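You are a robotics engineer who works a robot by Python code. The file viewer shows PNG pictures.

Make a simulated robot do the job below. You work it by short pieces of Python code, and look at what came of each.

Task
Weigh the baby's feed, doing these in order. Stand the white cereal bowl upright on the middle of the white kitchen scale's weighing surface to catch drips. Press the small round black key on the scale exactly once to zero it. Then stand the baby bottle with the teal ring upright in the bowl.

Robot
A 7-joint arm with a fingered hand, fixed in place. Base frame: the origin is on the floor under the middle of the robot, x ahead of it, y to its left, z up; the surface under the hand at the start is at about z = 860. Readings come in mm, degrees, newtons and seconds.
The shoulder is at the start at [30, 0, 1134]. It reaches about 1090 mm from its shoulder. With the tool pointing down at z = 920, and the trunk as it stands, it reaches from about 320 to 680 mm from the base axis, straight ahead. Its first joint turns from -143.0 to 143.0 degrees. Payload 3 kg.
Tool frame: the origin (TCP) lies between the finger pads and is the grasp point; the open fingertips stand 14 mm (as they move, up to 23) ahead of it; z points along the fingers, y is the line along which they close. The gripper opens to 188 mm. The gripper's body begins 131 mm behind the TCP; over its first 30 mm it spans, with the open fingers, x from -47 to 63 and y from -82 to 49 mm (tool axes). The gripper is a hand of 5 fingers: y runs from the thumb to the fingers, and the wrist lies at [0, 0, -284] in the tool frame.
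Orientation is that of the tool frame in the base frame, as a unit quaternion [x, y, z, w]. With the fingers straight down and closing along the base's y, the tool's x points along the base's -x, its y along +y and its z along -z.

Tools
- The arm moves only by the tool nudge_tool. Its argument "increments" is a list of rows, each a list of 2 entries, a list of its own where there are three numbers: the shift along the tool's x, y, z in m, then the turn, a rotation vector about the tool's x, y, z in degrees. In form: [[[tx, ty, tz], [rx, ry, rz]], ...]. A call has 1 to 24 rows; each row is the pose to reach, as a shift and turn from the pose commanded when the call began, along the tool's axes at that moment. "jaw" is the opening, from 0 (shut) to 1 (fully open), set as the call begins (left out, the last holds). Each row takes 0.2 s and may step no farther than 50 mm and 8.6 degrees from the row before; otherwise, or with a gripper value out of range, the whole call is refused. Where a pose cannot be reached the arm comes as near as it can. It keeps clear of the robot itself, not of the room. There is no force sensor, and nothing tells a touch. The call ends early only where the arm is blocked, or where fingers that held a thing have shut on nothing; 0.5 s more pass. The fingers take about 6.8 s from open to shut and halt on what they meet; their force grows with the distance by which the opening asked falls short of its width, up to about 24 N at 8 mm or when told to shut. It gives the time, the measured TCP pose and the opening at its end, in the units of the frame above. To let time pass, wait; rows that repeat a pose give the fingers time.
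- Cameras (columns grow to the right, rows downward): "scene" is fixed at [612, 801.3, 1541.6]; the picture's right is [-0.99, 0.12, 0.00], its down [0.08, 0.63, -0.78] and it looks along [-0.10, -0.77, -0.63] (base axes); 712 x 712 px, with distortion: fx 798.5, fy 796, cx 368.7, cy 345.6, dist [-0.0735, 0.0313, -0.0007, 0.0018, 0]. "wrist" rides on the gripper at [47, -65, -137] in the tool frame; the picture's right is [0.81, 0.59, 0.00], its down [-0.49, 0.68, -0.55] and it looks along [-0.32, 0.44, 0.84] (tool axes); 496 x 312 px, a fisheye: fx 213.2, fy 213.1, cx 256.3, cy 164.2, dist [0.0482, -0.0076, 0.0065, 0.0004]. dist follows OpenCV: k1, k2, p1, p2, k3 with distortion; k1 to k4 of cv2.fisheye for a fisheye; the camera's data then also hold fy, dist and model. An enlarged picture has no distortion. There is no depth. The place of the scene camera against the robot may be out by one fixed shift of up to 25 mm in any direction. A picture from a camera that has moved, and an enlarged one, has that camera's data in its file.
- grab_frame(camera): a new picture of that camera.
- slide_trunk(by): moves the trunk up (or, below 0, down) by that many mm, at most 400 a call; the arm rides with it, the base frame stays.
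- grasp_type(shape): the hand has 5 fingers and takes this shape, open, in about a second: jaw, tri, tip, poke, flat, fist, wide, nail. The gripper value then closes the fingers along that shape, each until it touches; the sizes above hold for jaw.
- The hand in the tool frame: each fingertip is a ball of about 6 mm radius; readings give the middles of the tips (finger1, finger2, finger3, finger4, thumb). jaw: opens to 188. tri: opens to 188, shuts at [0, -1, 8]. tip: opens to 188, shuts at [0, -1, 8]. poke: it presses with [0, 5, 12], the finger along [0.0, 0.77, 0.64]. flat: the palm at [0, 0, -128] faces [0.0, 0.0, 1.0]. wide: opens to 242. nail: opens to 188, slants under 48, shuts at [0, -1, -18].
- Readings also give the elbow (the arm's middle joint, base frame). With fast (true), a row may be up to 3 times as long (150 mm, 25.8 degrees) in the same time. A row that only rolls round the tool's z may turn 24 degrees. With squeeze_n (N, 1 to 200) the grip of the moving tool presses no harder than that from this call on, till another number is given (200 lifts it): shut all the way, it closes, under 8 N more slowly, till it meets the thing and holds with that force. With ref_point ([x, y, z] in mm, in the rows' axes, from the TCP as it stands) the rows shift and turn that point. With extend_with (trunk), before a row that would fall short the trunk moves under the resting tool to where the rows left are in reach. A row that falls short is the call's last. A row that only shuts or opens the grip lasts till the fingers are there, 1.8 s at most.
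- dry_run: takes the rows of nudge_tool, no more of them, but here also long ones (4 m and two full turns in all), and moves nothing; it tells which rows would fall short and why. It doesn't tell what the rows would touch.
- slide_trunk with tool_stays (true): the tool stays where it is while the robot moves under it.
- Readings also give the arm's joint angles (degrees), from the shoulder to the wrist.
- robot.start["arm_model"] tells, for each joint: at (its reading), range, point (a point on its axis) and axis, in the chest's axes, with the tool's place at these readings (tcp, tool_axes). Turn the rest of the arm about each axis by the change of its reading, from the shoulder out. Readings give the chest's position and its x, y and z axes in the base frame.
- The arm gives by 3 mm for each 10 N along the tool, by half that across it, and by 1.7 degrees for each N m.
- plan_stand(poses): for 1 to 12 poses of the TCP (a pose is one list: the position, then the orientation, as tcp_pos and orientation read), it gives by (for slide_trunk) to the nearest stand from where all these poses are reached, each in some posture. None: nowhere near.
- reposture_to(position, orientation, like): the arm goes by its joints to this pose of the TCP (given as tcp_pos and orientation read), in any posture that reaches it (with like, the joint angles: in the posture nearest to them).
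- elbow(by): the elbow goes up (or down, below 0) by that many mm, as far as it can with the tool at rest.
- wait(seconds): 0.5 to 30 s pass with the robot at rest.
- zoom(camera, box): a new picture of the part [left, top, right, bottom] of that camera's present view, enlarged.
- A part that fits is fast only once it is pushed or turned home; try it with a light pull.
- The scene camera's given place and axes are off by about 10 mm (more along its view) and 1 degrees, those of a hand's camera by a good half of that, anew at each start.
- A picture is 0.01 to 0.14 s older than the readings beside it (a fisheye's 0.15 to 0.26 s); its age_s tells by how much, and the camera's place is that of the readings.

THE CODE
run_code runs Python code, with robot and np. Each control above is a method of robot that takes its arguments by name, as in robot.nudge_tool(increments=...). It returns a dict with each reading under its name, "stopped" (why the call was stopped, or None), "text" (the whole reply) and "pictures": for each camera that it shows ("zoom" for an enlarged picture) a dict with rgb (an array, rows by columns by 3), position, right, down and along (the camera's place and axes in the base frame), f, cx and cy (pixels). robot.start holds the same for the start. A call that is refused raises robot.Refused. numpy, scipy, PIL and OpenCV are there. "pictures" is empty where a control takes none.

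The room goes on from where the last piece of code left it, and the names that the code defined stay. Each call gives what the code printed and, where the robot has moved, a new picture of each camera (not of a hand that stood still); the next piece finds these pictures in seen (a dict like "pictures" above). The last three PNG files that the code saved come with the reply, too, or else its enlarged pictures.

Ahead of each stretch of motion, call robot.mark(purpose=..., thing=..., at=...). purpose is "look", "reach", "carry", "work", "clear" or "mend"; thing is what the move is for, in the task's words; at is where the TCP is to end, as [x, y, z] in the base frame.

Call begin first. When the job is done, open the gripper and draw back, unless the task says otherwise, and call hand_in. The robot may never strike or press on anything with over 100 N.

Request:
begin()

```text
The code runs in /workdir/runs/start0.
t: 0.0
tcp_pos: [496.8, 261.8, 1124.7]
orientation: [0.0, 1.0, 0.0, 0.0]
opening: 188.1
shape: jaw
fingertips: [[95.4, -31.5, 8.0], [59.1, 81.0, 8.0], [-59.5, 80.6, 7.9], [-94.9, -30.6, 7.6], [0.1, -99.5, 7.4]]
joint angles: [-21.5, 14.9, -5.7, 13.3, 8.2, 27.3, -61.6]
elbow: [325.2, 170.7, 1516.2]
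trunk travel left (down, up): [-242.0, 248.0]
chest position: [0.0, -1.9, 1219.1]
chest axes: [[1.0, -0.0002, 0.0], [0.0002, 1.0, 0.0], [0.0, 0.0, 1.0]]
at 0 s; pictures: scene, wrist
```

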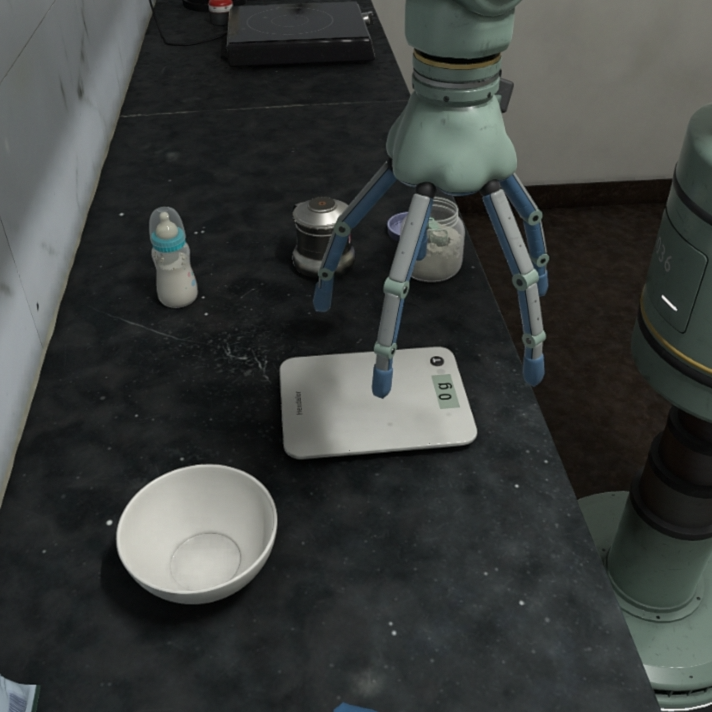

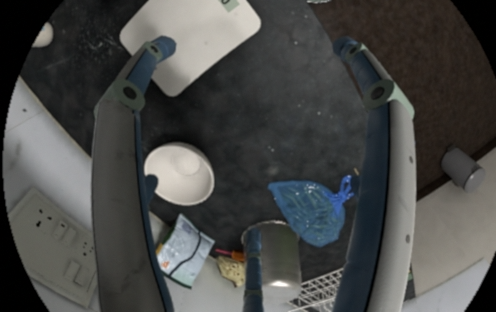

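```python
import cv2, pprint
from PIL import Image
st=robot.start
for k,v in st.items():
    if k!='pictures': print(k, v)
for c,p in st['pictures'].items():
    print(c,{k:v for k,v in p.items() if k!='rgb'})
Z={}
for n,b in dict(bowl=[100,440,300,640],scale=[265,290,495,520],bottle=[110,190,240,320]).items():
    r=robot.zoom(camera='scene',box=b)
    Z[n]=r['pictures']['zoom']
    print(n,Z[n]['rgb'].shape,{k:v for k,v in Z[n].items() if k!='rgb'})
```

```text
stopped None
text t: 0.0
tcp_pos: [496.8, 261.8, 1124.7]
orientation: [0.0, 1.0, 0.0, 0.0]
opening: 188.1
shape: jaw
fingertips: [[95.4, -31.5, 8.0], [59.1, 81.0, 8.0], [-59.5, 80.6, 7.9], [-94.9, -30.6, 7.6], [0.1, -99.5, 7.4]]
joint angles: [-21.5, 14.9, -5.7, 13.3, 8.2, 27.3, -61.6]
elbow: [325.2, 170.7, 1516.2]
trunk travel left (down, up): [-242.0, 248.0]
chest position: [0.0, -1.9, 1219.1]
chest axes: [[1.0, -0.0002, 0.0], [0.0002, 1.0, 0.0], [0.0, 0.0, 1.0]]
t 0.0
tcp_pos [496.8, 261.8, 1124.7]
orientation [0.0, 1.0, 0.0, 0.0]
opening 188.1
shape jaw
fingertips [[95.4, -31.5, 8.0], [59.1, 81.0, 8.0], [-59.5, 80.6, 7.9], [-94.9, -30.6, 7.6], [0.1, -99.5, 7.4]]
joint angles [-21.5, 14.9, -5.7, 13.3, 8.2, 27.3, -61.6]
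elbow [325.2, 170.7, 1516.2]
trunk travel left (down, up) [-242.0, 248.0]
chest position [0.0, -1.9, 1219.1]
chest axes [[1.0, -0.0002, 0.0], [0.0002, 1.0, 0.0], [0.0, 0.0, 1.0]]
arm_model {'at': [-21.48, 14.87, -5.72, 13.26, 8.2, 27.28, -61.59], 'range': [[-141.0, 141.0], [-24.0, 37.0], [-36.0, 36.0], [-17.0, 37.0], [-164.0, 164.0], [-39.0, 39.0], [-172.0, 172.0]], 'point': [[30.0, 0.0, -85.0], [72.5, 16.7, 111.2], [149.3, 53.4, 197.3], [327.3, 170.4, 295.1], [380.1, 199.0, 286.5], [497.0, 262.2, 189.5], [497.1, 262.2, 129.5]], 'axis': [[0.0, 0.0, -1.0], [-1.0983, 2.7917, 0.0], [1.3248, 0.5212, -1.4047], [-1.9539, 3.4443, -0.5648], [0.8708, 0.4708, -0.1416], [-1.4267, 2.639, 0.0001], [0.0001, 0.0001, -1.0]], 'slides': [False, False, False, False, False, False, False], 'tcp': [497.1, 262.2, -94.4], 'tool_axes': [[-1.0, 0.0002, -0.0001], [0.0002, 1.0, 0.0001], [0.0001, 0.0001, -1.0]]}
scene {'position': array([ 612. ,  801.3, 1541.6]), 'right': array([-0.9924,  0.1231,  0.    ]), 'down': array([ 0.0777,  0.6261, -0.7759]), 'along': array([-0.0955, -0.77  , -0.6309]), 'f': 798.5, 'cx': 368.7, 'cy': 345.6, 'fy': 796.0, 'dist': array([-0.0735,  0.0313, -0.0007,  0.0018,  0.    ]), 'model': 'radial', 'age_s': 0.038}
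wrist {'position': array([ 449.6,  198.1, 1260.6]), 'right': array([-8.093e-01,  5.874e-01,  1.000e-04]), 'down': array([0.4928, 0.6788, 0.5445]), 'along': array([ 0.3199,  0.4407, -0.8388]), 'f': 213.2, 'cx': 256.3, 'cy': 164.2, 'fy': 213.1, 'dist': array([ 0.0482, -0.0076,  0.0065,  0.0004]), 'model': 'fisheye', 'age_s': 0.22}
bowl (712, 712, 3) {'position': array([ 612. ,  801.3, 1541.6]), 'right': array([-0.9924,  0.1231,  0.    ]), 'down': array([ 0.0777,  0.6261, -0.7759]), 'along': array([-0.0955, -0.77  , -0.6309]), 'f': 2757.1, 'cx': 948.3, 'cy': -327.7, 'age_s': 0.038}
scale (712, 712, 3) {'position': array([ 612. ,  801.3, 1541.6]), 'right': array([-0.9924,  0.1231,  0.    ]), 'down': array([ 0.0777,  0.6261, -0.7759]), 'along': array([-0.0955, -0.77  , -0.6309]), 'f': 2452.9, 'cx': 321.4, 'cy': 171.6, 'age_s': 0.038}
bottle (712, 712, 3) {'position': array([ 612. ,  801.3, 1541.6]), 'right': array([-0.9924,  0.1231,  0.    ]), 'down': array([ 0.0777,  0.6261, -0.7759]), 'along': array([-0.0955, -0.77  , -0.6309]), 'f': 4282.2, 'cx': 1404.0, 'cy': 847.9, 'age_s': 0.038}
at 0 s; pictures: 002_zoom.png, 003_zoom.png, 004_zoom.png
```

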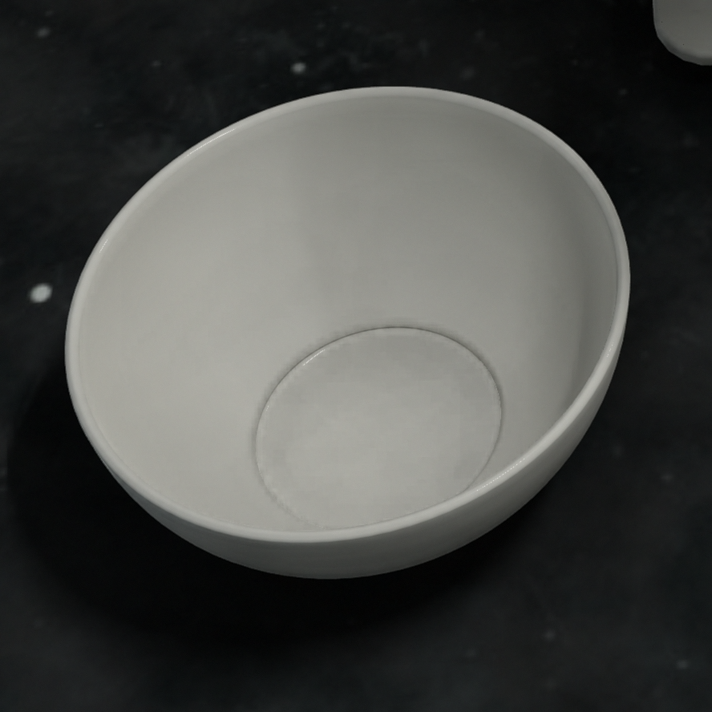

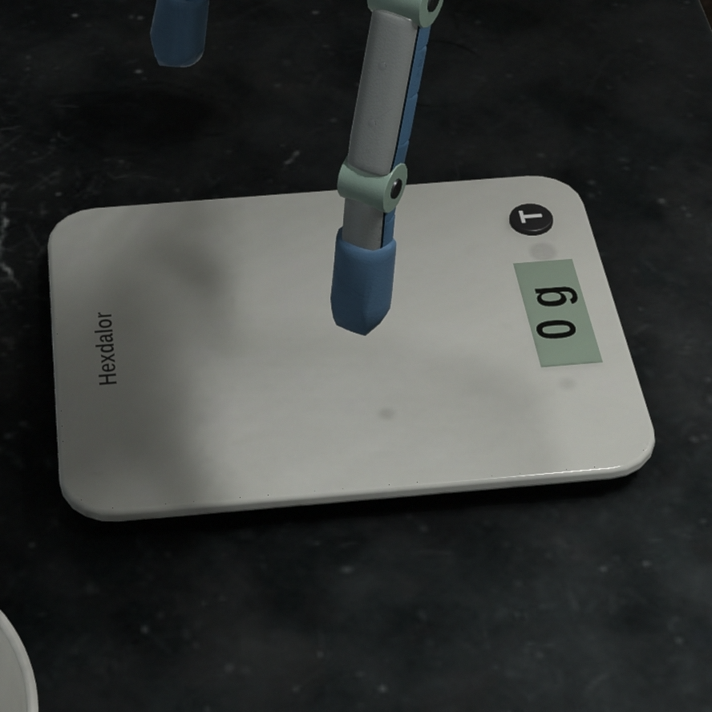

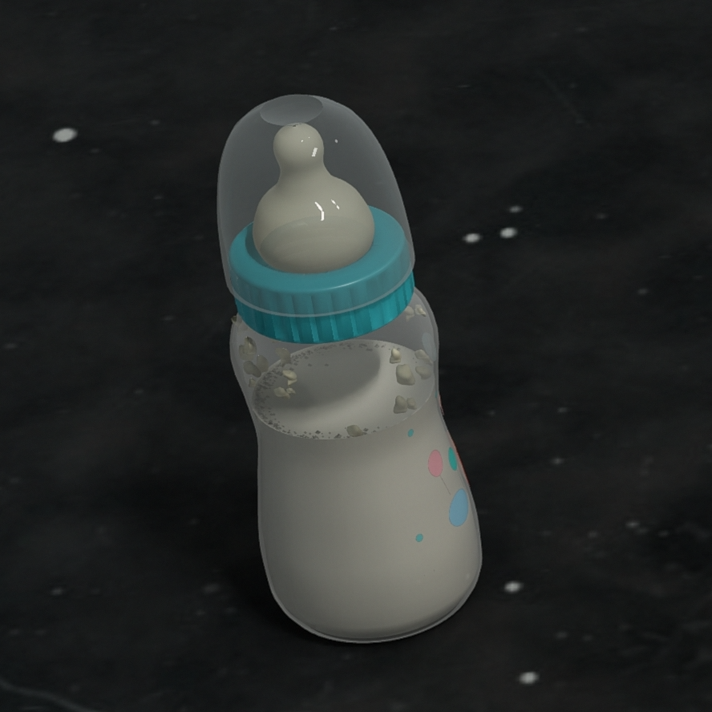

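```python
from scipy.spatial.transform import Rotation as Rot
from scipy.optimize import least_squares
def camR(p): return np.array([p['right'],p['down'],p['along']],float)
def proj(p,P):
    P=np.atleast_2d(np.array(P,float)); C=(P-p['position'])@camR(p).T
    fy=p.get('fy',p['f'])
    K=np.array([[p['f'],0,p['cx']],[0,fy,p['cy']],[0,0,1]])
    if p.get('model')=='fisheye':
        r=np.hypot(C[:,0],C[:,1]); th=np.arctan2(r,C[:,2]); d=p['dist']
        td=th*(1+d[0]*th**2+d[1]*th**4+d[2]*th**6+d[3]*th**8)
        return np.c_[p['cx']+p['f']*td*C[:,0]/r,p['cy']+fy*td*C[:,1]/r]
    d=np.array(p.get('dist',np.zeros(5)),float)
    return cv2.projectPoints(C,np.zeros(3),np.zeros(3),K,d)[0][:,0]
def ray(p,uv):
    uv=np.atleast_2d(np.array(uv,float)); fy=p.get('fy',p['f'])
    K=np.array([[p['f'],0,p['cx']],[0,fy,p['cy']],[0,0,1]])
    if p.get('model')=='fisheye':
        n=cv2.fisheye.undistortPoints(uv[:,None],K,np.array(p['dist'],float))[:,0]
    else:
        n=cv2.undistortPoints(uv[:,None],K,np.array(p.get('dist',np.zeros(5)),float))[:,0]
    D=np.c_[n,np.ones(len(n))]@camR(p)
    return D/np.linalg.norm(D,axis=1)[:,None]
def onz(p,uv,z):
    D=ray(p,uv); return p['position']+D*((z-p['position'][2])/D[:,2])[:,None]
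def tri(obs):
    A=np.zeros((3,3));b=np.zeros(3)
    for p,uv in obs:
        d=ray(p,uv)[0]; M=np.eye(3)-np.outer(d,d); A+=M;b+=M@p['position']
    X=np.linalg.solve(A,b)
    return X,[float(np.linalg.norm(np.cross(X-p['position'],ray(p,uv)[0]))) for p,uv in obs]
def tips(r):
    return np.array(r['tcp_pos'])+Rot.from_quat(r['orientation']).apply(np.array(r['fingertips']))
np.set_printoptions(precision=1,suppress=True,linewidth=160)
S0=st['pictures']['scene'];W0=st['pictures']['wrist']
print(tips(st)); print(proj(S0,tips(st))); print(proj(W0,tips(st)))
def draw(p,P,name,s=1,r=2):
    im=cv2.resize(p['rgb'],None,fx=s,fy=s,interpolation=cv2.INTER_CUBIC).copy()
    for u,v in proj(p,P):
        if abs(u)<5000 and abs(v)<5000: cv2.circle(im,(int(round((u+.5)*s-.5)),int(round((v+.5)*s-.5))),r,(255,0,0),-1)
    Image.fromarray(im).save(name)
Z['hand']=robot.zoom(camera='scene',box=[290,150,570,430])['pictures']['zoom']
draw(Z['hand'],tips(st),'a.png',1.5)
Z['wb']=robot.zoom(camera='wrist',box=[125,125,235,225])['pictures']['zoom']
Z['ws']=robot.zoom(camera='wrist',box=[100,0,280,110])['pictures']['zoom']
Image.fromarray(Z['wb']['rgb']).save('b.png');Image.fromarray(Z['ws']['rgb']).save('c.png')
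for n in ['wb','ws']: print(n,Z[n]['rgb'].shape,{k:v for k,v in Z[n].items() if k!='rgb'})
```

```text
[[ 401.4  230.3 1116.7]
 [ 437.7  342.8 1116.7]
 [ 556.3  342.4 1116.8]
 [ 591.7  231.2 1117.1]
 [ 496.7  162.3 1117.3]]
[[520.6 297.4]
 [514.4 381.8]
 [367.2 393.8]
 [312.4 312.9]
 [405.7 263.2]]
[[344.5  42. ]
 [360.1 179.6]
 [254.8 232.6]
 [151.4 179.9]
 [166.2  43.7]]
wb (496, 496, 3) {'position': array([ 449.6,  198.1, 1260.6]), 'right': array([-0.8,  0.6,  0. ]), 'down': array([0.5, 0.7, 0.5]), 'along': array([ 0.3,  0.4, -0.8]), 'f': 810.9, 'cx': 577.2, 'cy': 199.0, 'age_s': 0.22}
ws (496, 496, 3) {'position': array([ 449.6,  198.1, 1260.6]), 'right': array([-0.8,  0.6,  0. ]), 'down': array([0.5, 0.7, 0.5]), 'along': array([ 0.3,  0.4, -0.8]), 'f': 399.1, 'cx': 441.8, 'cy': 532.0, 'age_s': 0.22}
at 0 s; pictures: a.png, b.png, c.png
```

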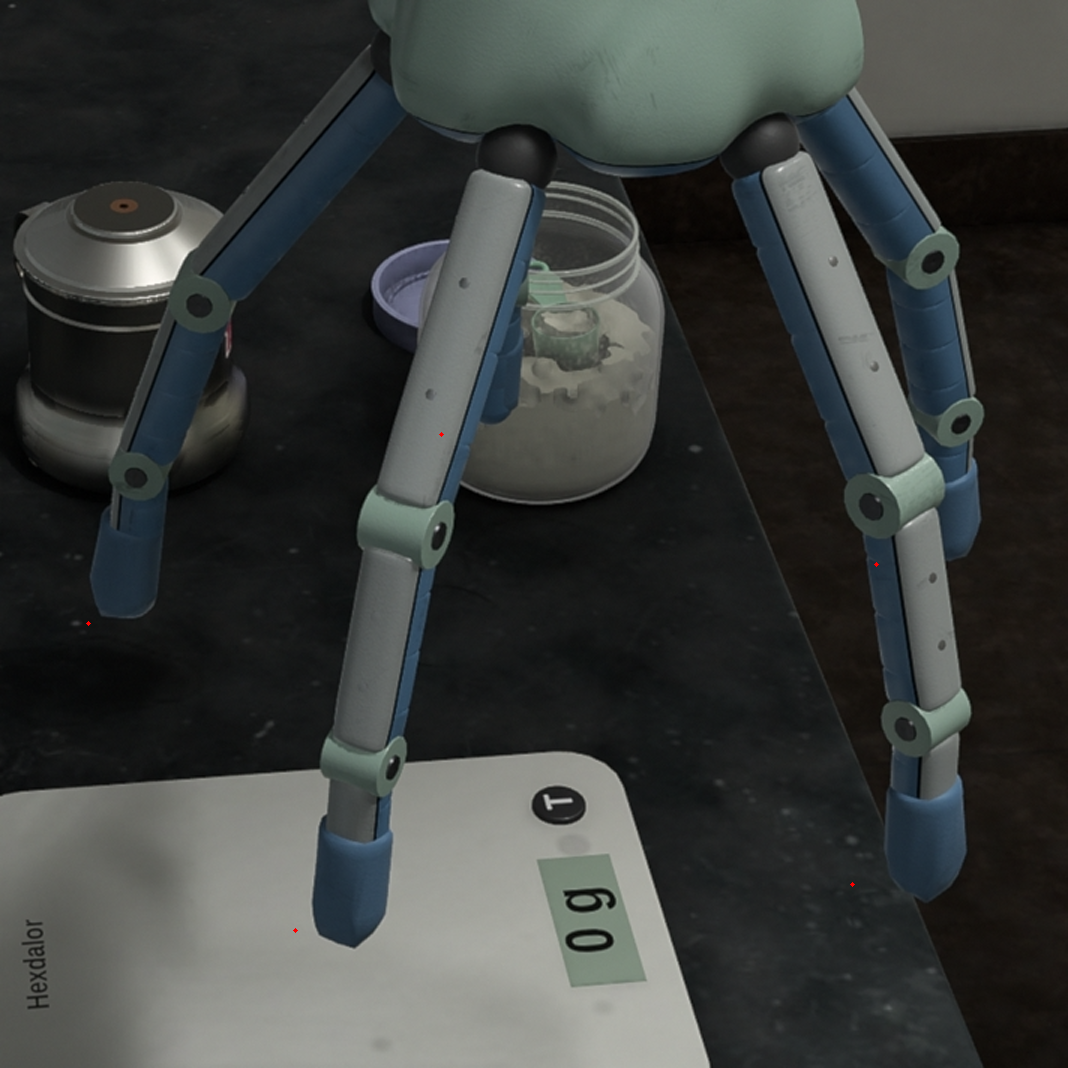

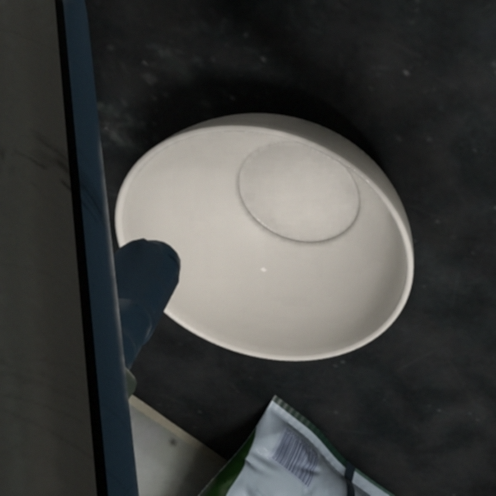

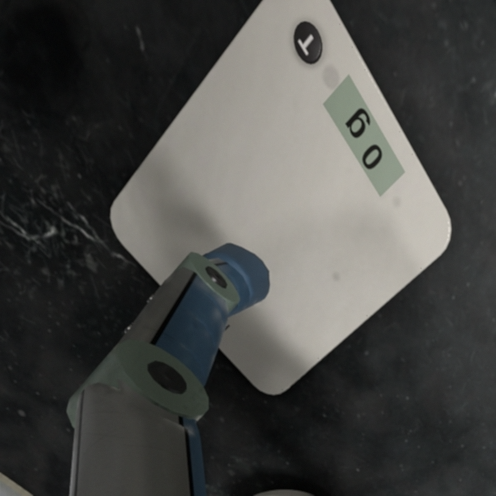

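```python
def save(p,name,s=2,grid=0):
    im=cv2.resize(p['rgb'],None,fx=s,fy=s,interpolation=cv2.INTER_CUBIC).copy()
    Image.fromarray(im).save(name)
draw(W0,tips(st),'a.png',3)
save(Z['ws'],'b.png',2); save(Z['wb'],'c.png',2)
```

```text
at 0 s; pictures: a.png, b.png, c.png
```

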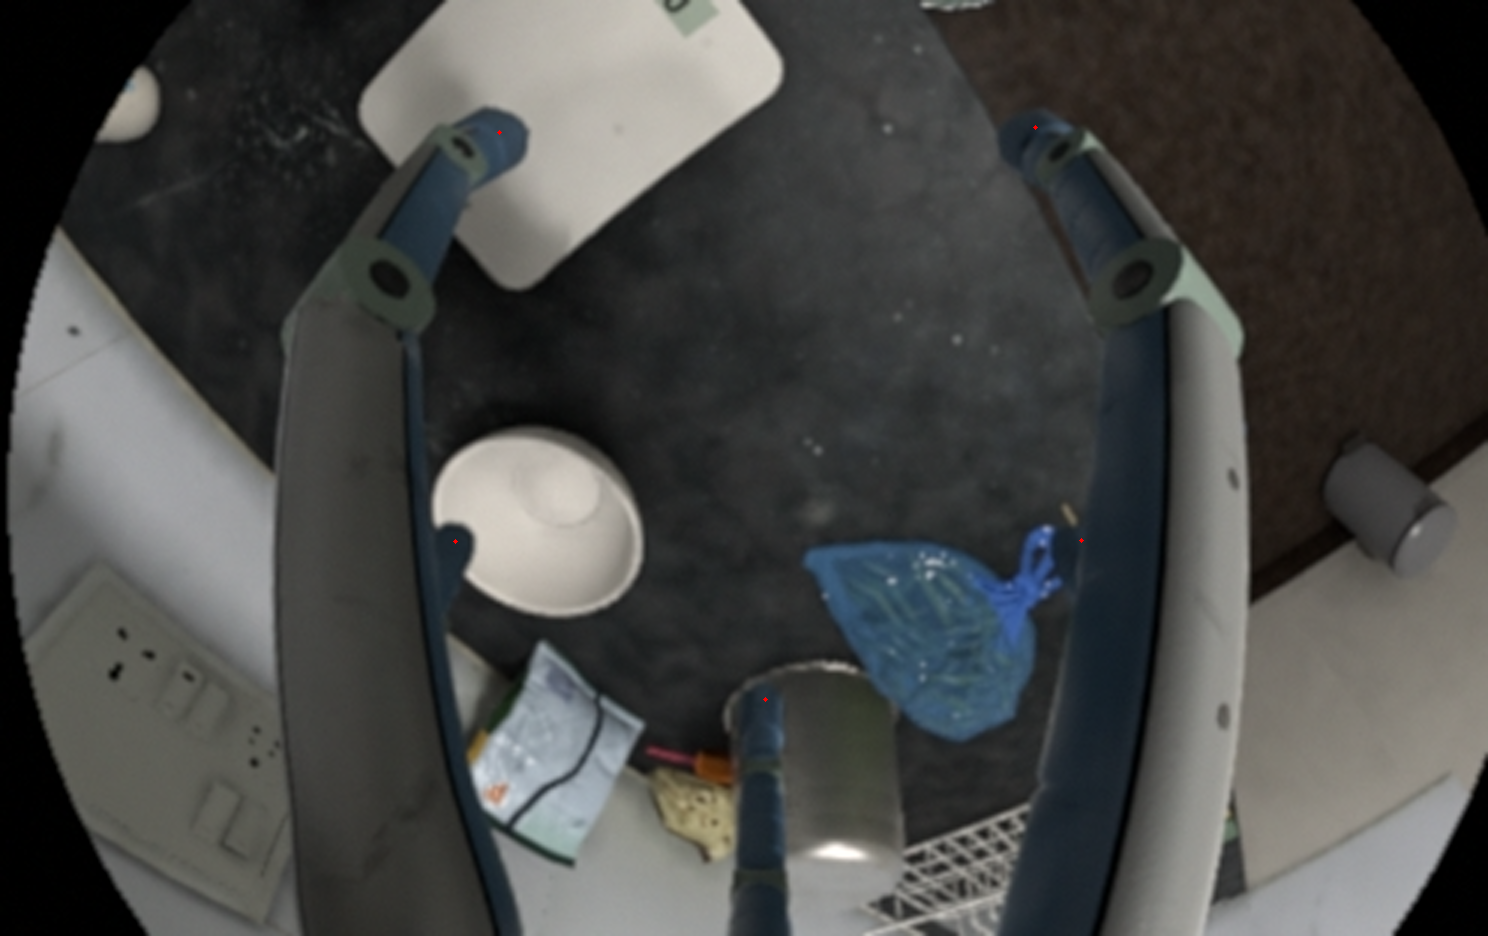

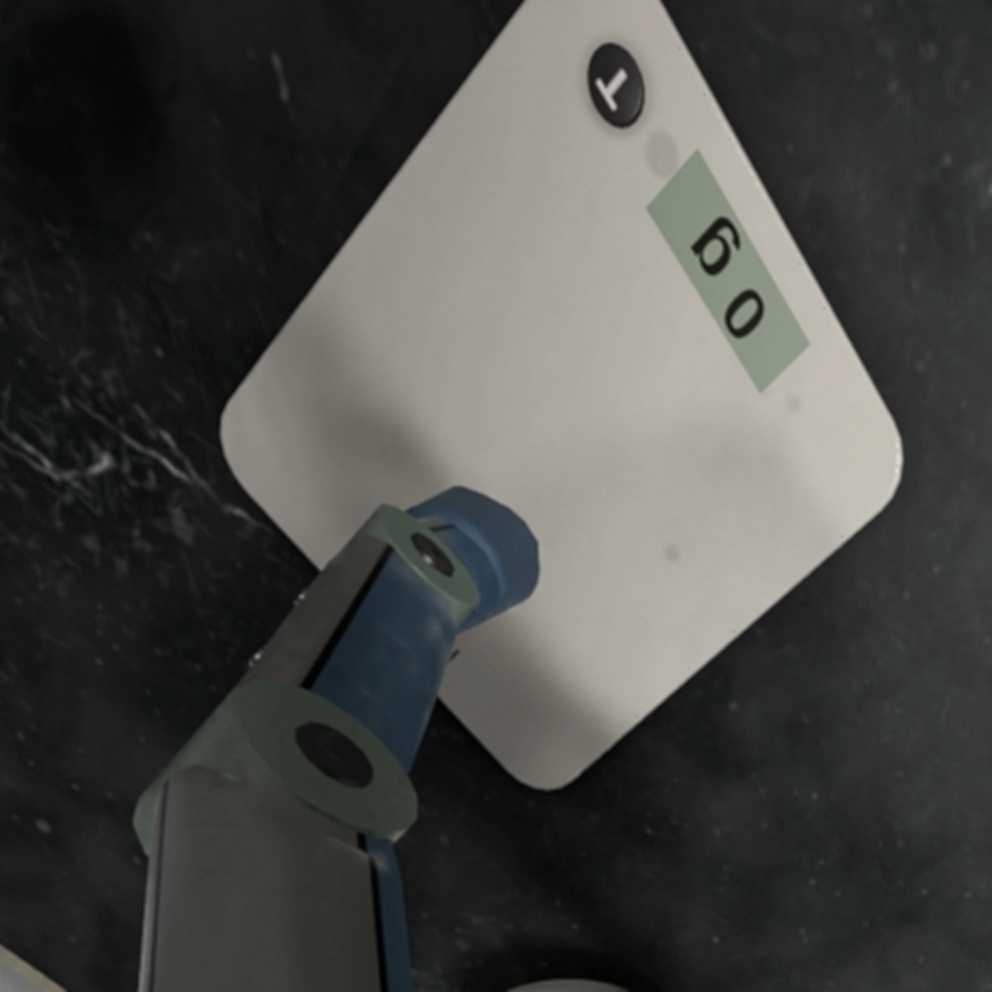

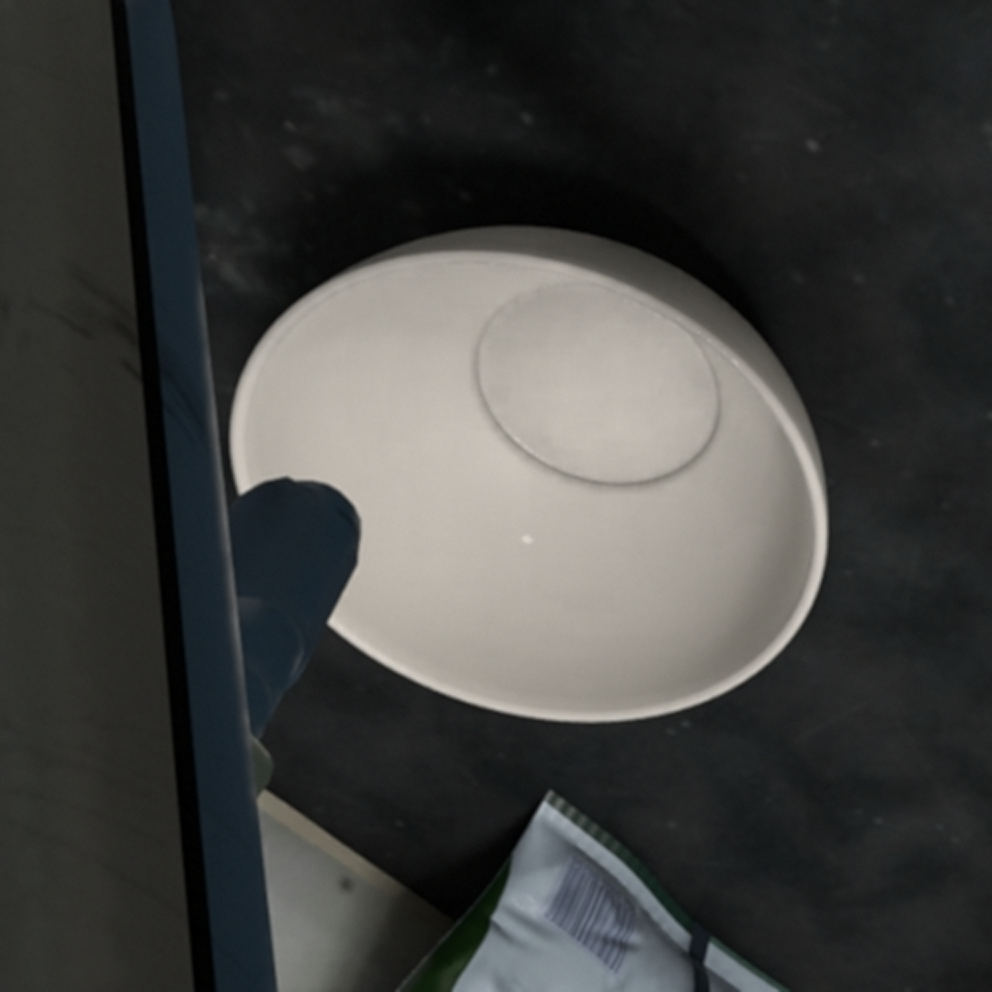

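```python
Z['st']=robot.zoom(camera='scene',box=[340,450,600,710])['pictures']['zoom']
Z['wt']=robot.zoom(camera='wrist',box=[220,30,360,170])['pictures']['zoom']
Z['wbot']=robot.zoom(camera='wrist',box=[10,0,90,70])['pictures']['zoom']
save(Z['st'],'a.png',1.5);save(Z['wt'],'b.png',2);save(Z['wbot'],'c.png',2)
```

```text
at 0 s; pictures: a.png, b.png, c.png
```

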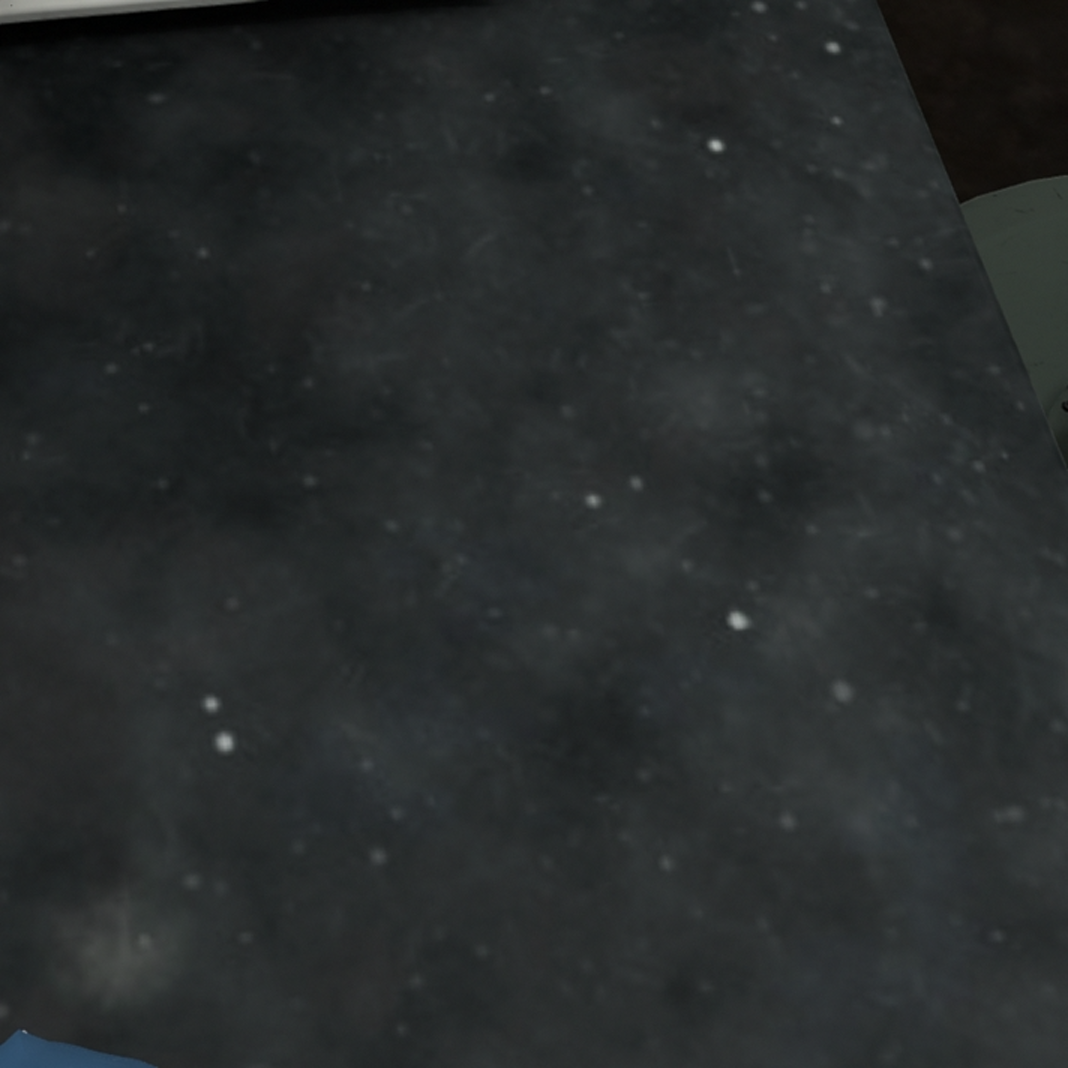

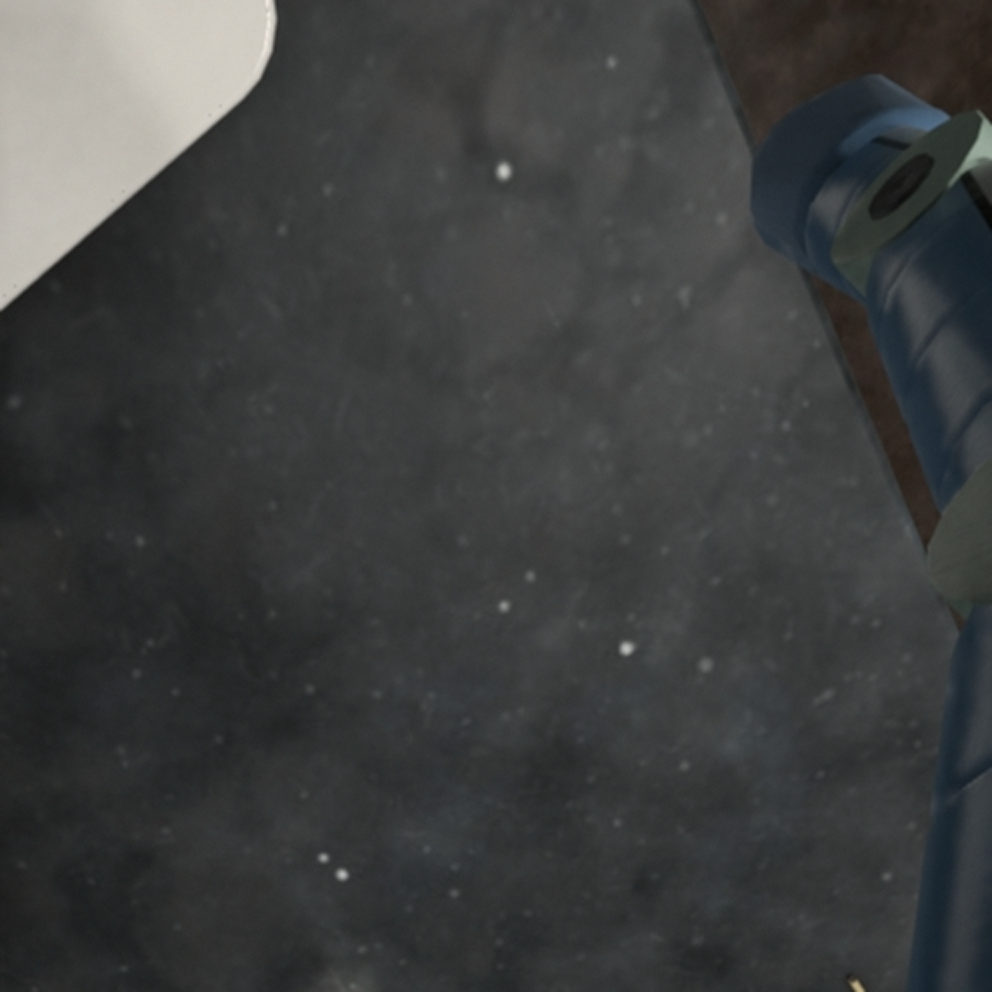

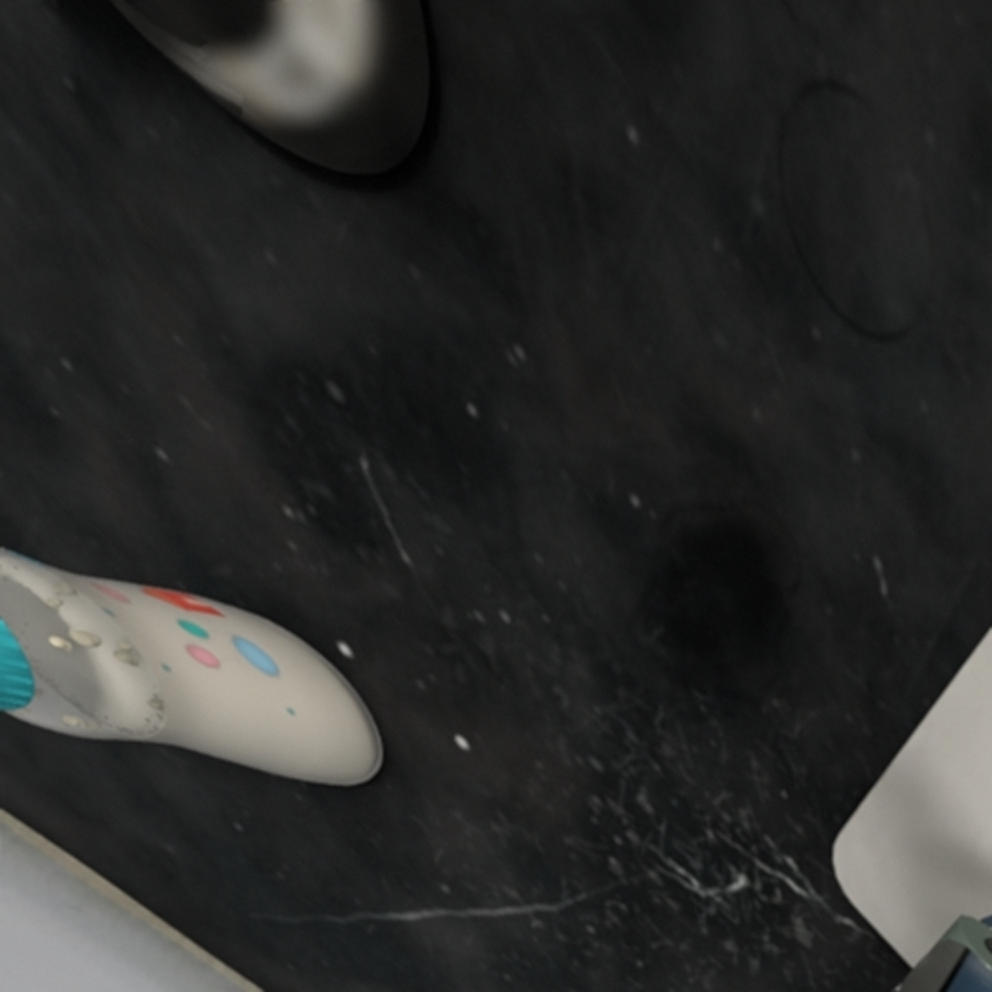

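```python
def U(u,v,s=1): return ((u+.5)/s-.5,(v+.5)/s-.5)
# obs: name -> (plane, [(pic,uv)])
PT={
't1':('T',[(Z['st'],U(716,145,1.5)),(Z['wt'],U(503.5,170.5,2))]),
't2':('T',[(Z['st'],U(836,120.5,1.5)),(Z['wt'],U(611.5,62.5,2))]),
't3':('T',[(Z['st'],U(593,500,1.5)),(Z['wt'],U(504,606,2))]),
't4':('T',[(Z['st'],U(738,620,1.5)),(Z['wt'],U(626.5,648,2))]),
't5':('T',[(Z['st'],U(842,691,1.5)),(Z['wt'],U(706,664.5,2))]),
't6':('T',[(Z['st'],U(211,704,1.5)),(Z['wt'],U(323.5,857.5,2))]),
't7':('T',[(Z['st'],U(224.5,742,1.5)),(Z['wt'],U(342,874.5,2))]),
't8':('T',[(Z['st'],U(202.5,252.5,1.5)),(Z['wt'],U(140,541.5,2))]),
't9':('T',[(Z['bottle'],U(513,587)),(Z['wbot'],U(345,649,2))]),
't10':('T',[(Z['bottle'],U(528.5,677.5)),(Z['wbot'],U(461,742,2))]),
'd1':('S',[(Z['scale'],U(514,263.5)),(Z['ws'],U(646,208,2))]),
'd2':('S',[(Z['scale'],U(572.5,259)),(Z['ws'],U(697.5,149,2))]),
'd3':('S',[(Z['scale'],U(603,362)),(Z['ws'],U(810,344,2))]),
'd4':('S',[(Z['scale'],U(541.5,367)),(Z['ws'],U(761,393.5,2))]),
'sm':('S',[(Z['scale'],U(386.5,413.5)),(Z['ws'],U(672,552.5,2))]),
'key':(None,[(Z['scale'],U(531,218)),(Z['ws'],U(615,84,2))]),
'bdot':(None,[(Z['bottle'],U(419.5,538)),(Z['wbot'],U(291,712,2))]),
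'bpink':(None,[(Z['bottle'],U(435.5,463)),(Z['wbot'],U(203,656,2))]),
}
T0=tips(st)
KN=[(Z['hand'],U(955,535,1.5),T0[0],2.),(Z['hand'],U(926,872,1.5),T0[1],1.5),(Z['hand'],U(351,917,1.5),T0[2],1.5),(Z['hand'],U(124,593,1.5),T0[3],1.5),(Z['hand'],U(493,400,1.5),T0[4],2.)]
def isscene(p): return np.allclose(p['position'],S0['position'],atol=.5)
CAL=np.zeros(12)
def cor(p,c=None):
    c=CAL if c is None else c
    k=c[:6] if isscene(p) else c[6:12]
    R=camR(p); q=dict(p); R2=Rot.from_rotvec(np.radians(k[3:])).as_matrix()@R
    q['position']=p['position']+k[:3]@R; q['right'],q['down'],q['along']=R2
    return q
def BA():
    names=list(PT); X0=np.array([tri(PT[n][1])[0] for n in names])
    loc={n:[(p,camR(p)@ray(p,uv)[0]) for p,uv in PT[n][1]] for n in names}
    kl=[(p,camR(p)@ray(p,uv)[0],X,s) for p,uv,X,s in KN]
    def f(x):
        c=x[:12];zt,zs=x[12:14];X=x[14:].reshape(-1,3);r=[]
        cache={}
        def cc(p):
            if id(p) not in cache: cache[id(p)]=cor(p,c)
            return cache[id(p)]
        for n,P in zip(names,X):
            for p,d in loc[n]:
                q=cc(p); v=camR(q)@(P-q['position']); r+=list(np.cross(v/np.linalg.norm(v),d)/0.0008)
            if PT[n][0]=='T': r.append((P[2]-zt)/.1)
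            if PT[n][0]=='S': r.append((P[2]-zs)/.2)
        for p,d,P,s in kl:
            q=cc(p); v=camR(q)@(P-q['position']); r+=list(np.cross(v,d)/s)
        r+=list(c/np.array([15,15,20,1,1,1,3,3,4,.5,.5,.5])); r.append((zt-860)/5)
        return np.array(r)
    s=least_squares(f,np.r_[CAL,860,880,X0.ravel()],loss='soft_l1')
    sd=np.sqrt(np.diag(np.linalg.inv(s.jac.T@s.jac)))
    print('cost',s.cost,'cal',s.x[:12].round(2),'z',s.x[12:14],sd[12:14])
    return s.x[:12],dict(zip(names,s.x[14:].reshape(-1,3))),dict(zip(names,sd[14:].reshape(-1,3)))
CAL,XP,SD=BA()
for n in XP: print(n,XP[n],SD[n],np.round(tri([(cor(p),uv) for p,uv in PT[n][1]])[1],1))
print(proj(cor(W0),T0)-proj(W0,T0))
draw(cor(Z['hand']),T0,'a.png',1.5)
```

```text
cost 2.794788190389135 cal [-8.7 -0.4 28.1  0.5  0.2  0.1 -0.4 -0.9 -1.9 -0.2 -0.1  0.1] z [863.5 881.6] [4.  3.9]
t1 [393.5 239.3 863.5] [1.9 2.8 4. ] [0. 0.]
t2 [358.8 234.9 863.5] [2.2 2.9 4. ] [0.1 0.1]
t3 [452.2 344.  863.5] [1.6 2.6 4. ] [0.1 0.1]
t4 [426.2 379.9 863.5] [1.8 2.6 4. ] [0.1 0.1]
t5 [407.3 400.5 863.5] [1.9 2.6 4. ] [0. 0.]
t6 [551.2 386.4 863.5] [1.6 2.7 4. ] [0. 0.]
t7 [549.6 396.3 863.5] [1.7 2.7 4. ] [0. 0.]
t8 [535.3 258.8 863.5] [1.5 2.8 4. ] [0.1 0.1]
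t9 [ 741.2 -150.   863.5] [4.  6.4 4. ] [0. 0.]
t10 [ 735.9 -109.9  863.5] [3.8 5.9 4. ] [0.1 0.1]
d1 [457.1  71.9 881.6] [2.  3.9 3.9] [0.1 0.1]
d2 [433.8  72.  881.6] [2.1 3.9 3.9] [0.1 0.1]
d3 [434.  130.8 881.6] [1.9 3.4 3.9] [0.1 0.1]
d4 [457.2 130.9 881.6] [1.8 3.4 3.9] [0.1 0.1]
sm [518.2 147.6 881.6] [1.7 3.3 3.9] [0.1 0.1]
key [445.4  46.7 882.4] [2.1 4.3 4.5] [0.1 0.1]
bdot [ 759.9 -130.7  894.4] [4.  6.1 3.9] [0. 0.]
bpink [ 754.2 -141.5  909.4] [4.  6.1 3.8] [0.1 0.1]
[[-0.5  3.5]
 [-1.1  1.7]
 [-0.3  0.9]
 [ 0.8  1.2]
 [ 1.3  2.8]]
at 0 s; pictures: a.png
```

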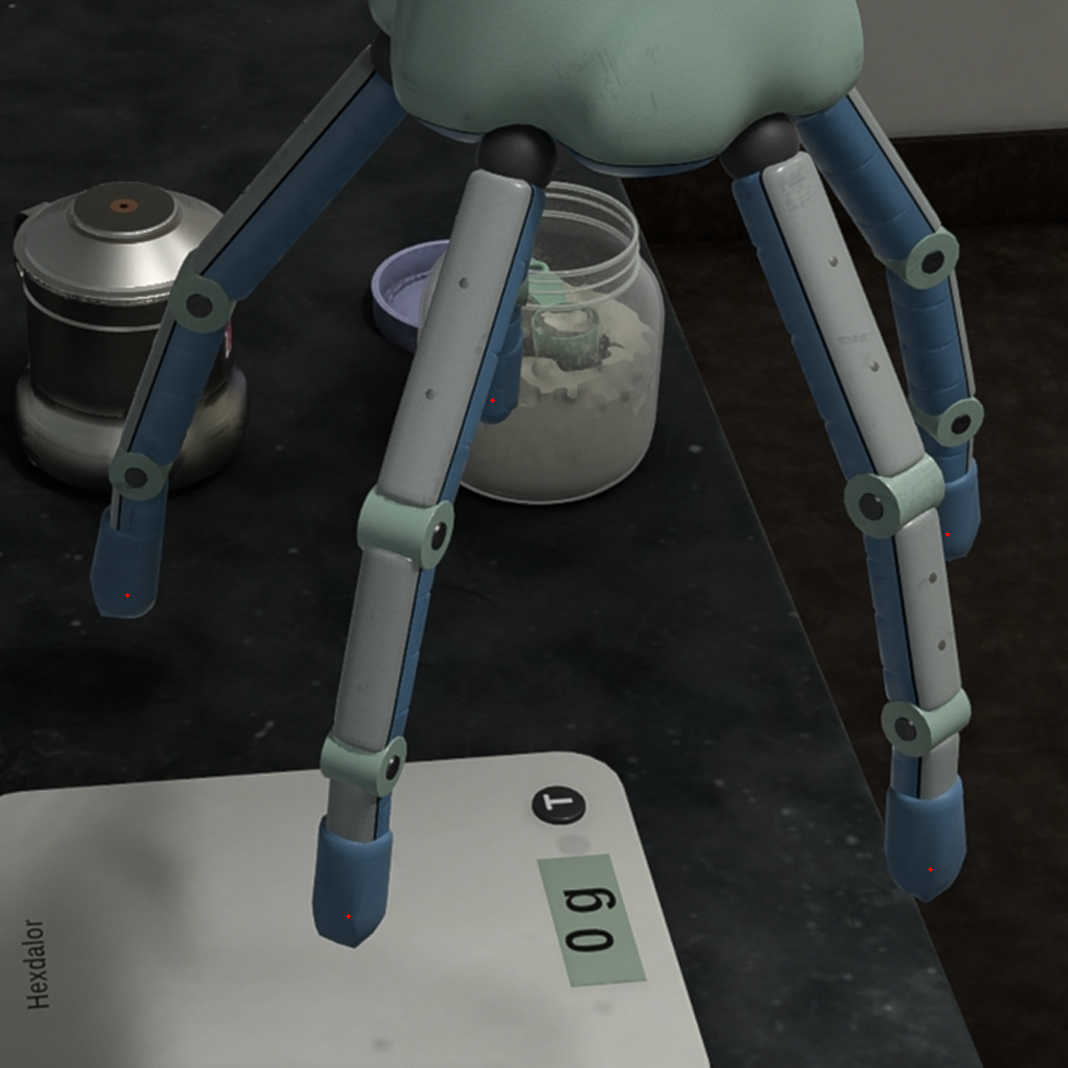

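```python
def fitcircle(obs,x0,z=None):
    def f(x):
        r=[]
        for p,uvs in obs:
            P=onz(cor(p),uvs,x[2] if z is None else z); r+=list(np.hypot(P[:,0]-x[0],P[:,1]-x[1])-x[3])
        return np.array(r)
    s=least_squares(f,x0); return s.x,np.abs(s.fun).max()
rimS=[(66,350),(75,292),(106,231),(160,172),(230,122),(310,95),(390,86),(470,95),(540,125),(595,175),(624,235),(630,280),(120,484),(82,425),(200,529),(300,542),(400,529),(500,487),(570,425),(612,355)]
rimW=[U(*a,2) for a in [(230,436),(243,368),(290,308),(236,485),(330,624),(420,682),(520,716),(600,723),(700,706),(780,655),(820,590),(828,530)]]
print('rim',fitcircle([(Z['bowl'],rimS),(Z['wb'],rimW)],[730,300,930,80]))
botS=[(256,440),(268,395),(305,357),(350,333),(395,327),(450,338),(490,372),(503,415),(490,460),(268,492)]
botW=[U(*a,2) for a in [(477,365),(490,412),(530,456),(580,479),(625,484),(680,470),(712,435),(719,400),(708,355),(495,312)]]
print('bot',fitcircle([(Z['bowl'],botS),(Z['wb'],botW)],[730,300,870,35]))
zs=XP['d1'][2]; zt=XP['t1'][2]
print('scale edges');print(onz(cor(Z['scale']),[(100,208),(300,193),(520,176),(590,213),(650,420),(620,469),(120,512),(49,260),(59,470)],zs))
print(onz(cor(Z['ws']),[U(*a,2) for a in [(520,5),(235,393),(665,5),(895,430),(885,508),(580,775),(515,775),(235,478)]],zs))
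print('wall',onz(cor(S0),[(152,20),(105,160),(45,350),(3,495)],zt))
print('front',onz(cor(S0),[(380,25),(475,250),(578,500),(655,700)],zt))
print('others',onz(cor(S0),[(322,262),(435,265),(405,232),(345,705),(35,686)],zt))
# bottle
print('bottle base',fitcircle([(Z['bottle'],[(272,592),(290,618),(320,636),(360,643),(410,636),(450,616),(475,588)])],[770,-155,868,28],z=zt+4))
```

```text
rim (array([720.8, 304.6, 930.8,  74. ]), np.float64(1.456660184586525))
bot (array([721.1, 304.4, 872.8,  34.1]), np.float64(0.5737674348612032))
scale edges
[[617.   18.5 881.6]
 [535.7  18.9 881.6]
 [444.9  19.1 881.6]
 [421.1  45.5 881.6]
 [423.  162.8 881.6]
 [439.2 185.6 881.6]
 [618.4 184.6 881.6]
 [638.5  47.7 881.6]
 [638.9 161.7 881.6]]
[[457.1  18.2 881.6]
 [613.8  17.9 881.6]
 [421.2  44.  881.6]
 [423.3 168.3 881.6]
 [440.4 185.6 881.6]
 [612.8 185.4 881.6]
 [637.  168.  881.6]
 [637.5  31.9 881.6]]
wall [[  932.7 -1439.1   863.5]
 [  940.8  -608.2   863.5]
 [  944.4   -57.4   863.5]
 [  943.8   188.4   863.5]]
front [[  337.9 -1307.7   863.5]
 [  334.8  -223.1   863.5]
 [  334.1   266.8   863.5]
 [  337.4   488.3   863.5]]
others [[ 568.4 -218.4  863.5]
 [ 402.8 -190.   863.5]
 [ 432.5 -287.5  863.5]
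 [ 600.5  458.8  863.5]
 [ 867.6  413.1  863.5]]
bottle base (array([ 775.6, -150.9,  863.6,   26.3]), np.float64(0.9404677593430151))
at 0 s; pictures: none, as the robot has not moved
```

```python
pb=cor(Z['bottle'])
def prof(p,uv,c):
    d=ray(p,uv)[0]; o=p['position']; t=np.dot(np.array(c)-o[:2],d[:2])/np.dot(d[:2],d[:2]); P=o+t*d
    return round(float(np.hypot(*(P[:2]-c))),1),round(float(P[2]),1)
cB=np.array([775.6,-150.9])
print('L',[prof(pb,uv,cB) for uv in [(265,570),(258,510),(257,440),(245,395),(230,345),(236,305),(226,275),(217,200),(228,140)]])
print('R',[prof(pb,uv,cB) for uv in [(481,555),(468,480),(441,410),(438,380),(437,330),(415,280),(414,250),(396,180),(365,125)]])
print('top',prof(pb,(291,109),cB))
AM=st['arm_model']
def FK(q,chest):
    R=np.eye(3);t=np.zeros(3);pts=[]
    for a,q0,p,ax in zip(q,AM['at'],AM['point'],AM['axis']):
        p=np.array(p); pts.append(R@p+t+chest)
        r=Rot.from_rotvec(np.array(ax)*np.radians(a-q0)).as_matrix()
        t=t+R@(p-r@p);R=R@r
    return R@np.array(AM['tcp'])+t+chest, Rot.from_matrix(R@np.array(AM['tool_axes']).T),np.array(pts)
DOWN=Rot.from_quat([0,1,0,0])
def ori(yaw=0,tilt=0,az=0):
    # tilt: fingers lean toward azimuth az
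    ax=np.array([np.sin(np.radians(az)),-np.cos(np.radians(az)),0])
    return Rot.from_rotvec(ax*np.radians(tilt))*Rot.from_euler('z',yaw,degrees=True)*DOWN
def pose(P,R): return [float(a) for a in P]+[float(a) for a in R.as_quat()]
for n,ps in dict(bowl=[[721,304.5,915],[721,304.5,975]],place=[[548,102,935],[548,102,1000]],key=[[445,47,895],[445,47,1000]],bot=[[776,-151,960],[776,-151,1060]],
   all=[[721,304.5,915],[721,304.5,975],[548,102,935],[548,102,1080],[445,47,895],[445,47,1000],[776,-151,960],[776,-151,1050]]).items():
    print(n,robot.plan_stand(poses=[pose(P,DOWN) for P in ps])['text'])
```

```text
L [(27.3, 877.4), (25.9, 895.9), (22.7, 916.6), (23.3, 930.3), (24.4, 945.3), (21.1, 956.2), (22.0, 965.0), (20.5, 985.9), (15.2, 1001.4)]
R [(27.1, 871.0), (27.1, 894.8), (23.4, 916.9), (23.9, 925.9), (25.7, 940.5), (22.5, 955.7), (23.5, 964.2), (22.1, 984.3), (17.1, 1000.3)]
top (0.7, 1007.2)
bowl by: None
place by: 0.0
key by: 0.0
bot by: None
all by: None
at 0 s; pictures: scene, wrist
```

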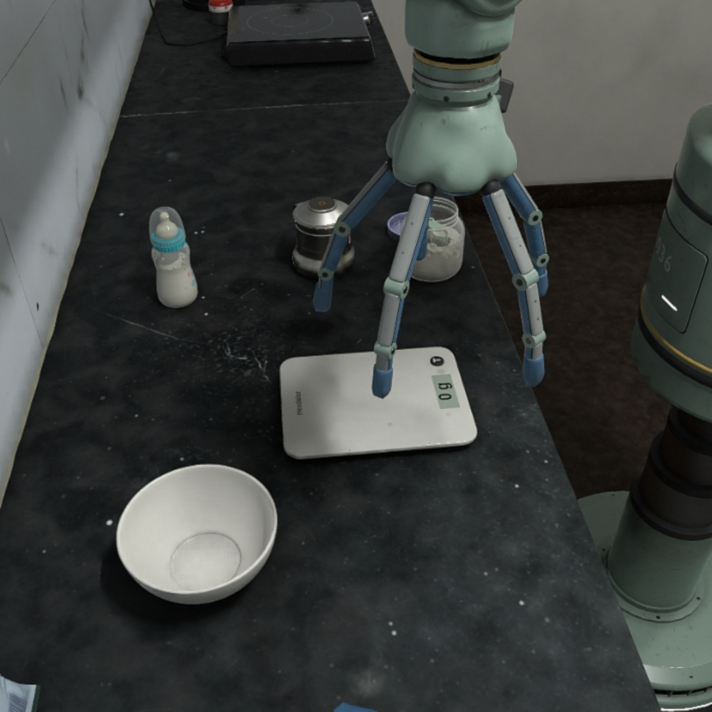

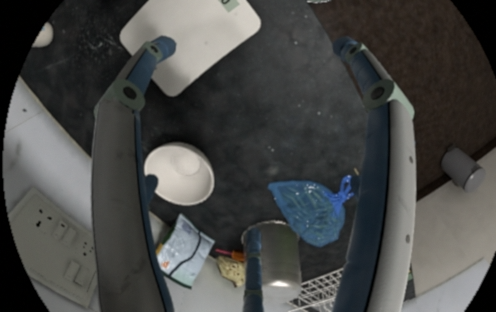

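```python
CH=np.array(st['chest position']); RG=np.array(AM['range'])
def IK(P,R,q0=None,chest=None):
    chest=CH if chest is None else chest
    q0=np.array(AM['at']) if q0 is None else np.array(q0,float)
    q0=np.clip(q0,RG[:,0]+.01,RG[:,1]-.01)
    def f(q):
        p,r,_=FK(q,chest); return np.r_[p-P,np.degrees((r*R.inv()).as_rotvec())*5,(q-q0)*0.01]
    s=least_squares(f,q0,bounds=(RG[:,0],RG[:,1])); return s.x,np.linalg.norm(s.fun[:6])
for n,P in dict(bowl=[721,304.5,915],rim=[653,276,915],bot=[776,-151,960]).items():
    az=np.degrees(np.arctan2(P[1],P[0]-30))
    for t in [0,5,10,15,20,25,30,40,60,75,90]:
        q,e=IK(np.array(P,float),ori(0,t,az))
        print(n,t,q,round(e,1),robot.plan_stand(poses=[pose(P,ori(0,t,az))])['text'])
```

```text
bowl 0 [-21.9  29.8  -1.   -1.9   0.   27.8 -66.1] 110.8 by: None
bowl 5 [-21.9  29.9  -1.   -1.9  -0.   26.8 -66.1] 94.4 by: None
bowl 10 [-21.9  30.2  -1.   -1.9  -0.   25.7 -66.1] 78.3 by: None
bowl 15 [-21.9  30.4  -1.   -1.9  -0.1  24.5 -66.1] 62.6 by: None
bowl 20 [-21.9  30.7  -1.   -1.9  -0.1  23.2 -66.1] 47.3 by: 0.0
bowl 25 [-21.9  31.   -1.   -1.9  -0.2  21.9 -66.1] 32.6 by: 0.0
bowl 30 [-21.9  31.4  -1.   -1.9  -0.2  20.4 -66.1] 18.7 by: 0.0
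bowl 40 [-20.8  30.1  -1.9   2.7  -0.8  12.9 -65. ] 0.0 by: 0.0
bowl 60 [-20.8  30.8  -1.6   8.    2.3  -1.5 -68.6] 0.0 by: 0.0
bowl 75 [-20.   34.7  -2.    5.2   0.8  -6.7 -67.9] 0.0 by: 0.0
bowl 90 [-22.1  37.   -0.7   3.6  -0.6 -10.5 -66.2] 29.2 by: 0.0
rim 0 [-22.   29.8  -1.   -1.9   0.   30.  -66. ] 57.5 by: None
rim 5 [-22.   30.   -1.   -1.9  -0.   29.  -65.9] 40.5 by: 0.0
rim 10 [-22.   30.2  -1.   -1.9  -0.   27.9 -65.9] 23.9 by: 0.0
rim 15 [-22.   30.4  -1.   -1.9  -0.1  26.8 -65.9] 7.4 by: 0.0
rim 20 [-18.9  27.8  -3.3   3.9   0.2  20.3 -64.4] 0.0 by: 0.0
rim 25 [-18.3  26.4  -4.    7.7   0.6  14.9 -63.8] 0.0 by: 0.0
rim 30 [-18.4  25.8  -4.1  10.2   0.5  10.5 -63.4] 0.0 by: 0.0
rim 40 [-21.8  25.8  -1.3  13.5   0.9   2.9 -66.2] 0.0 by: 0.0
rim 60 [-18.1  28.8  -4.   15.3   3.6  -9.2 -67.7] 0.0 by: 0.0
rim 75 [-18.7  32.6  -3.1  13.2   1.6 -15.1 -67.8] 0.0 by: 0.0
rim 90 [-22.7  37.   -0.4   8.1  -0.6 -17.5 -66. ] 5.4 by: 0.0
bot 0 [  13.3   28.4   -1.    -1.9    0.2   29.2 -101.3] 108.3 by: None
bot 5 [  13.3   28.6   -1.    -1.9    0.1   28.1 -101.3] 91.5 by: None
bot 10 [  13.3   28.8   -1.    -1.9    0.1   27.1 -101.3] 75.0 by: None
bot 15 [  13.3   29.    -1.    -1.9    0.1   26.  -101.3] 58.9 by: None
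bot 20 [  13.3   29.2   -1.    -1.9    0.    24.8 -101.3] 43.0 by: 0.0
bot 25 [  13.3   29.5   -1.    -1.9   -0.    23.5 -101.2] 27.7 by: 0.0
bot 30 [  13.3   29.9   -1.    -1.9   -0.1   22.1 -101.2] 12.9 by: 0.0
bot 40 [  12.5   27.3   -0.5    5.2    0.3   12.3 -101.7] 0.0 by: 0.0
bot 60 [ -0.4  28.4   7.2   9.8 -20.4  -1.6 -83.4] 0.0 by: 0.0
bot 75 [-14.5  33.3  15.3   5.6 -19.   -5.7 -79.5] 0.0 by: 0.0
bot 90 [  13.1   37.    -0.8    2.3   -0.6   -9.9 -101.5] 3.0 by: 0.0
at 0 s; pictures: scene, wrist
```

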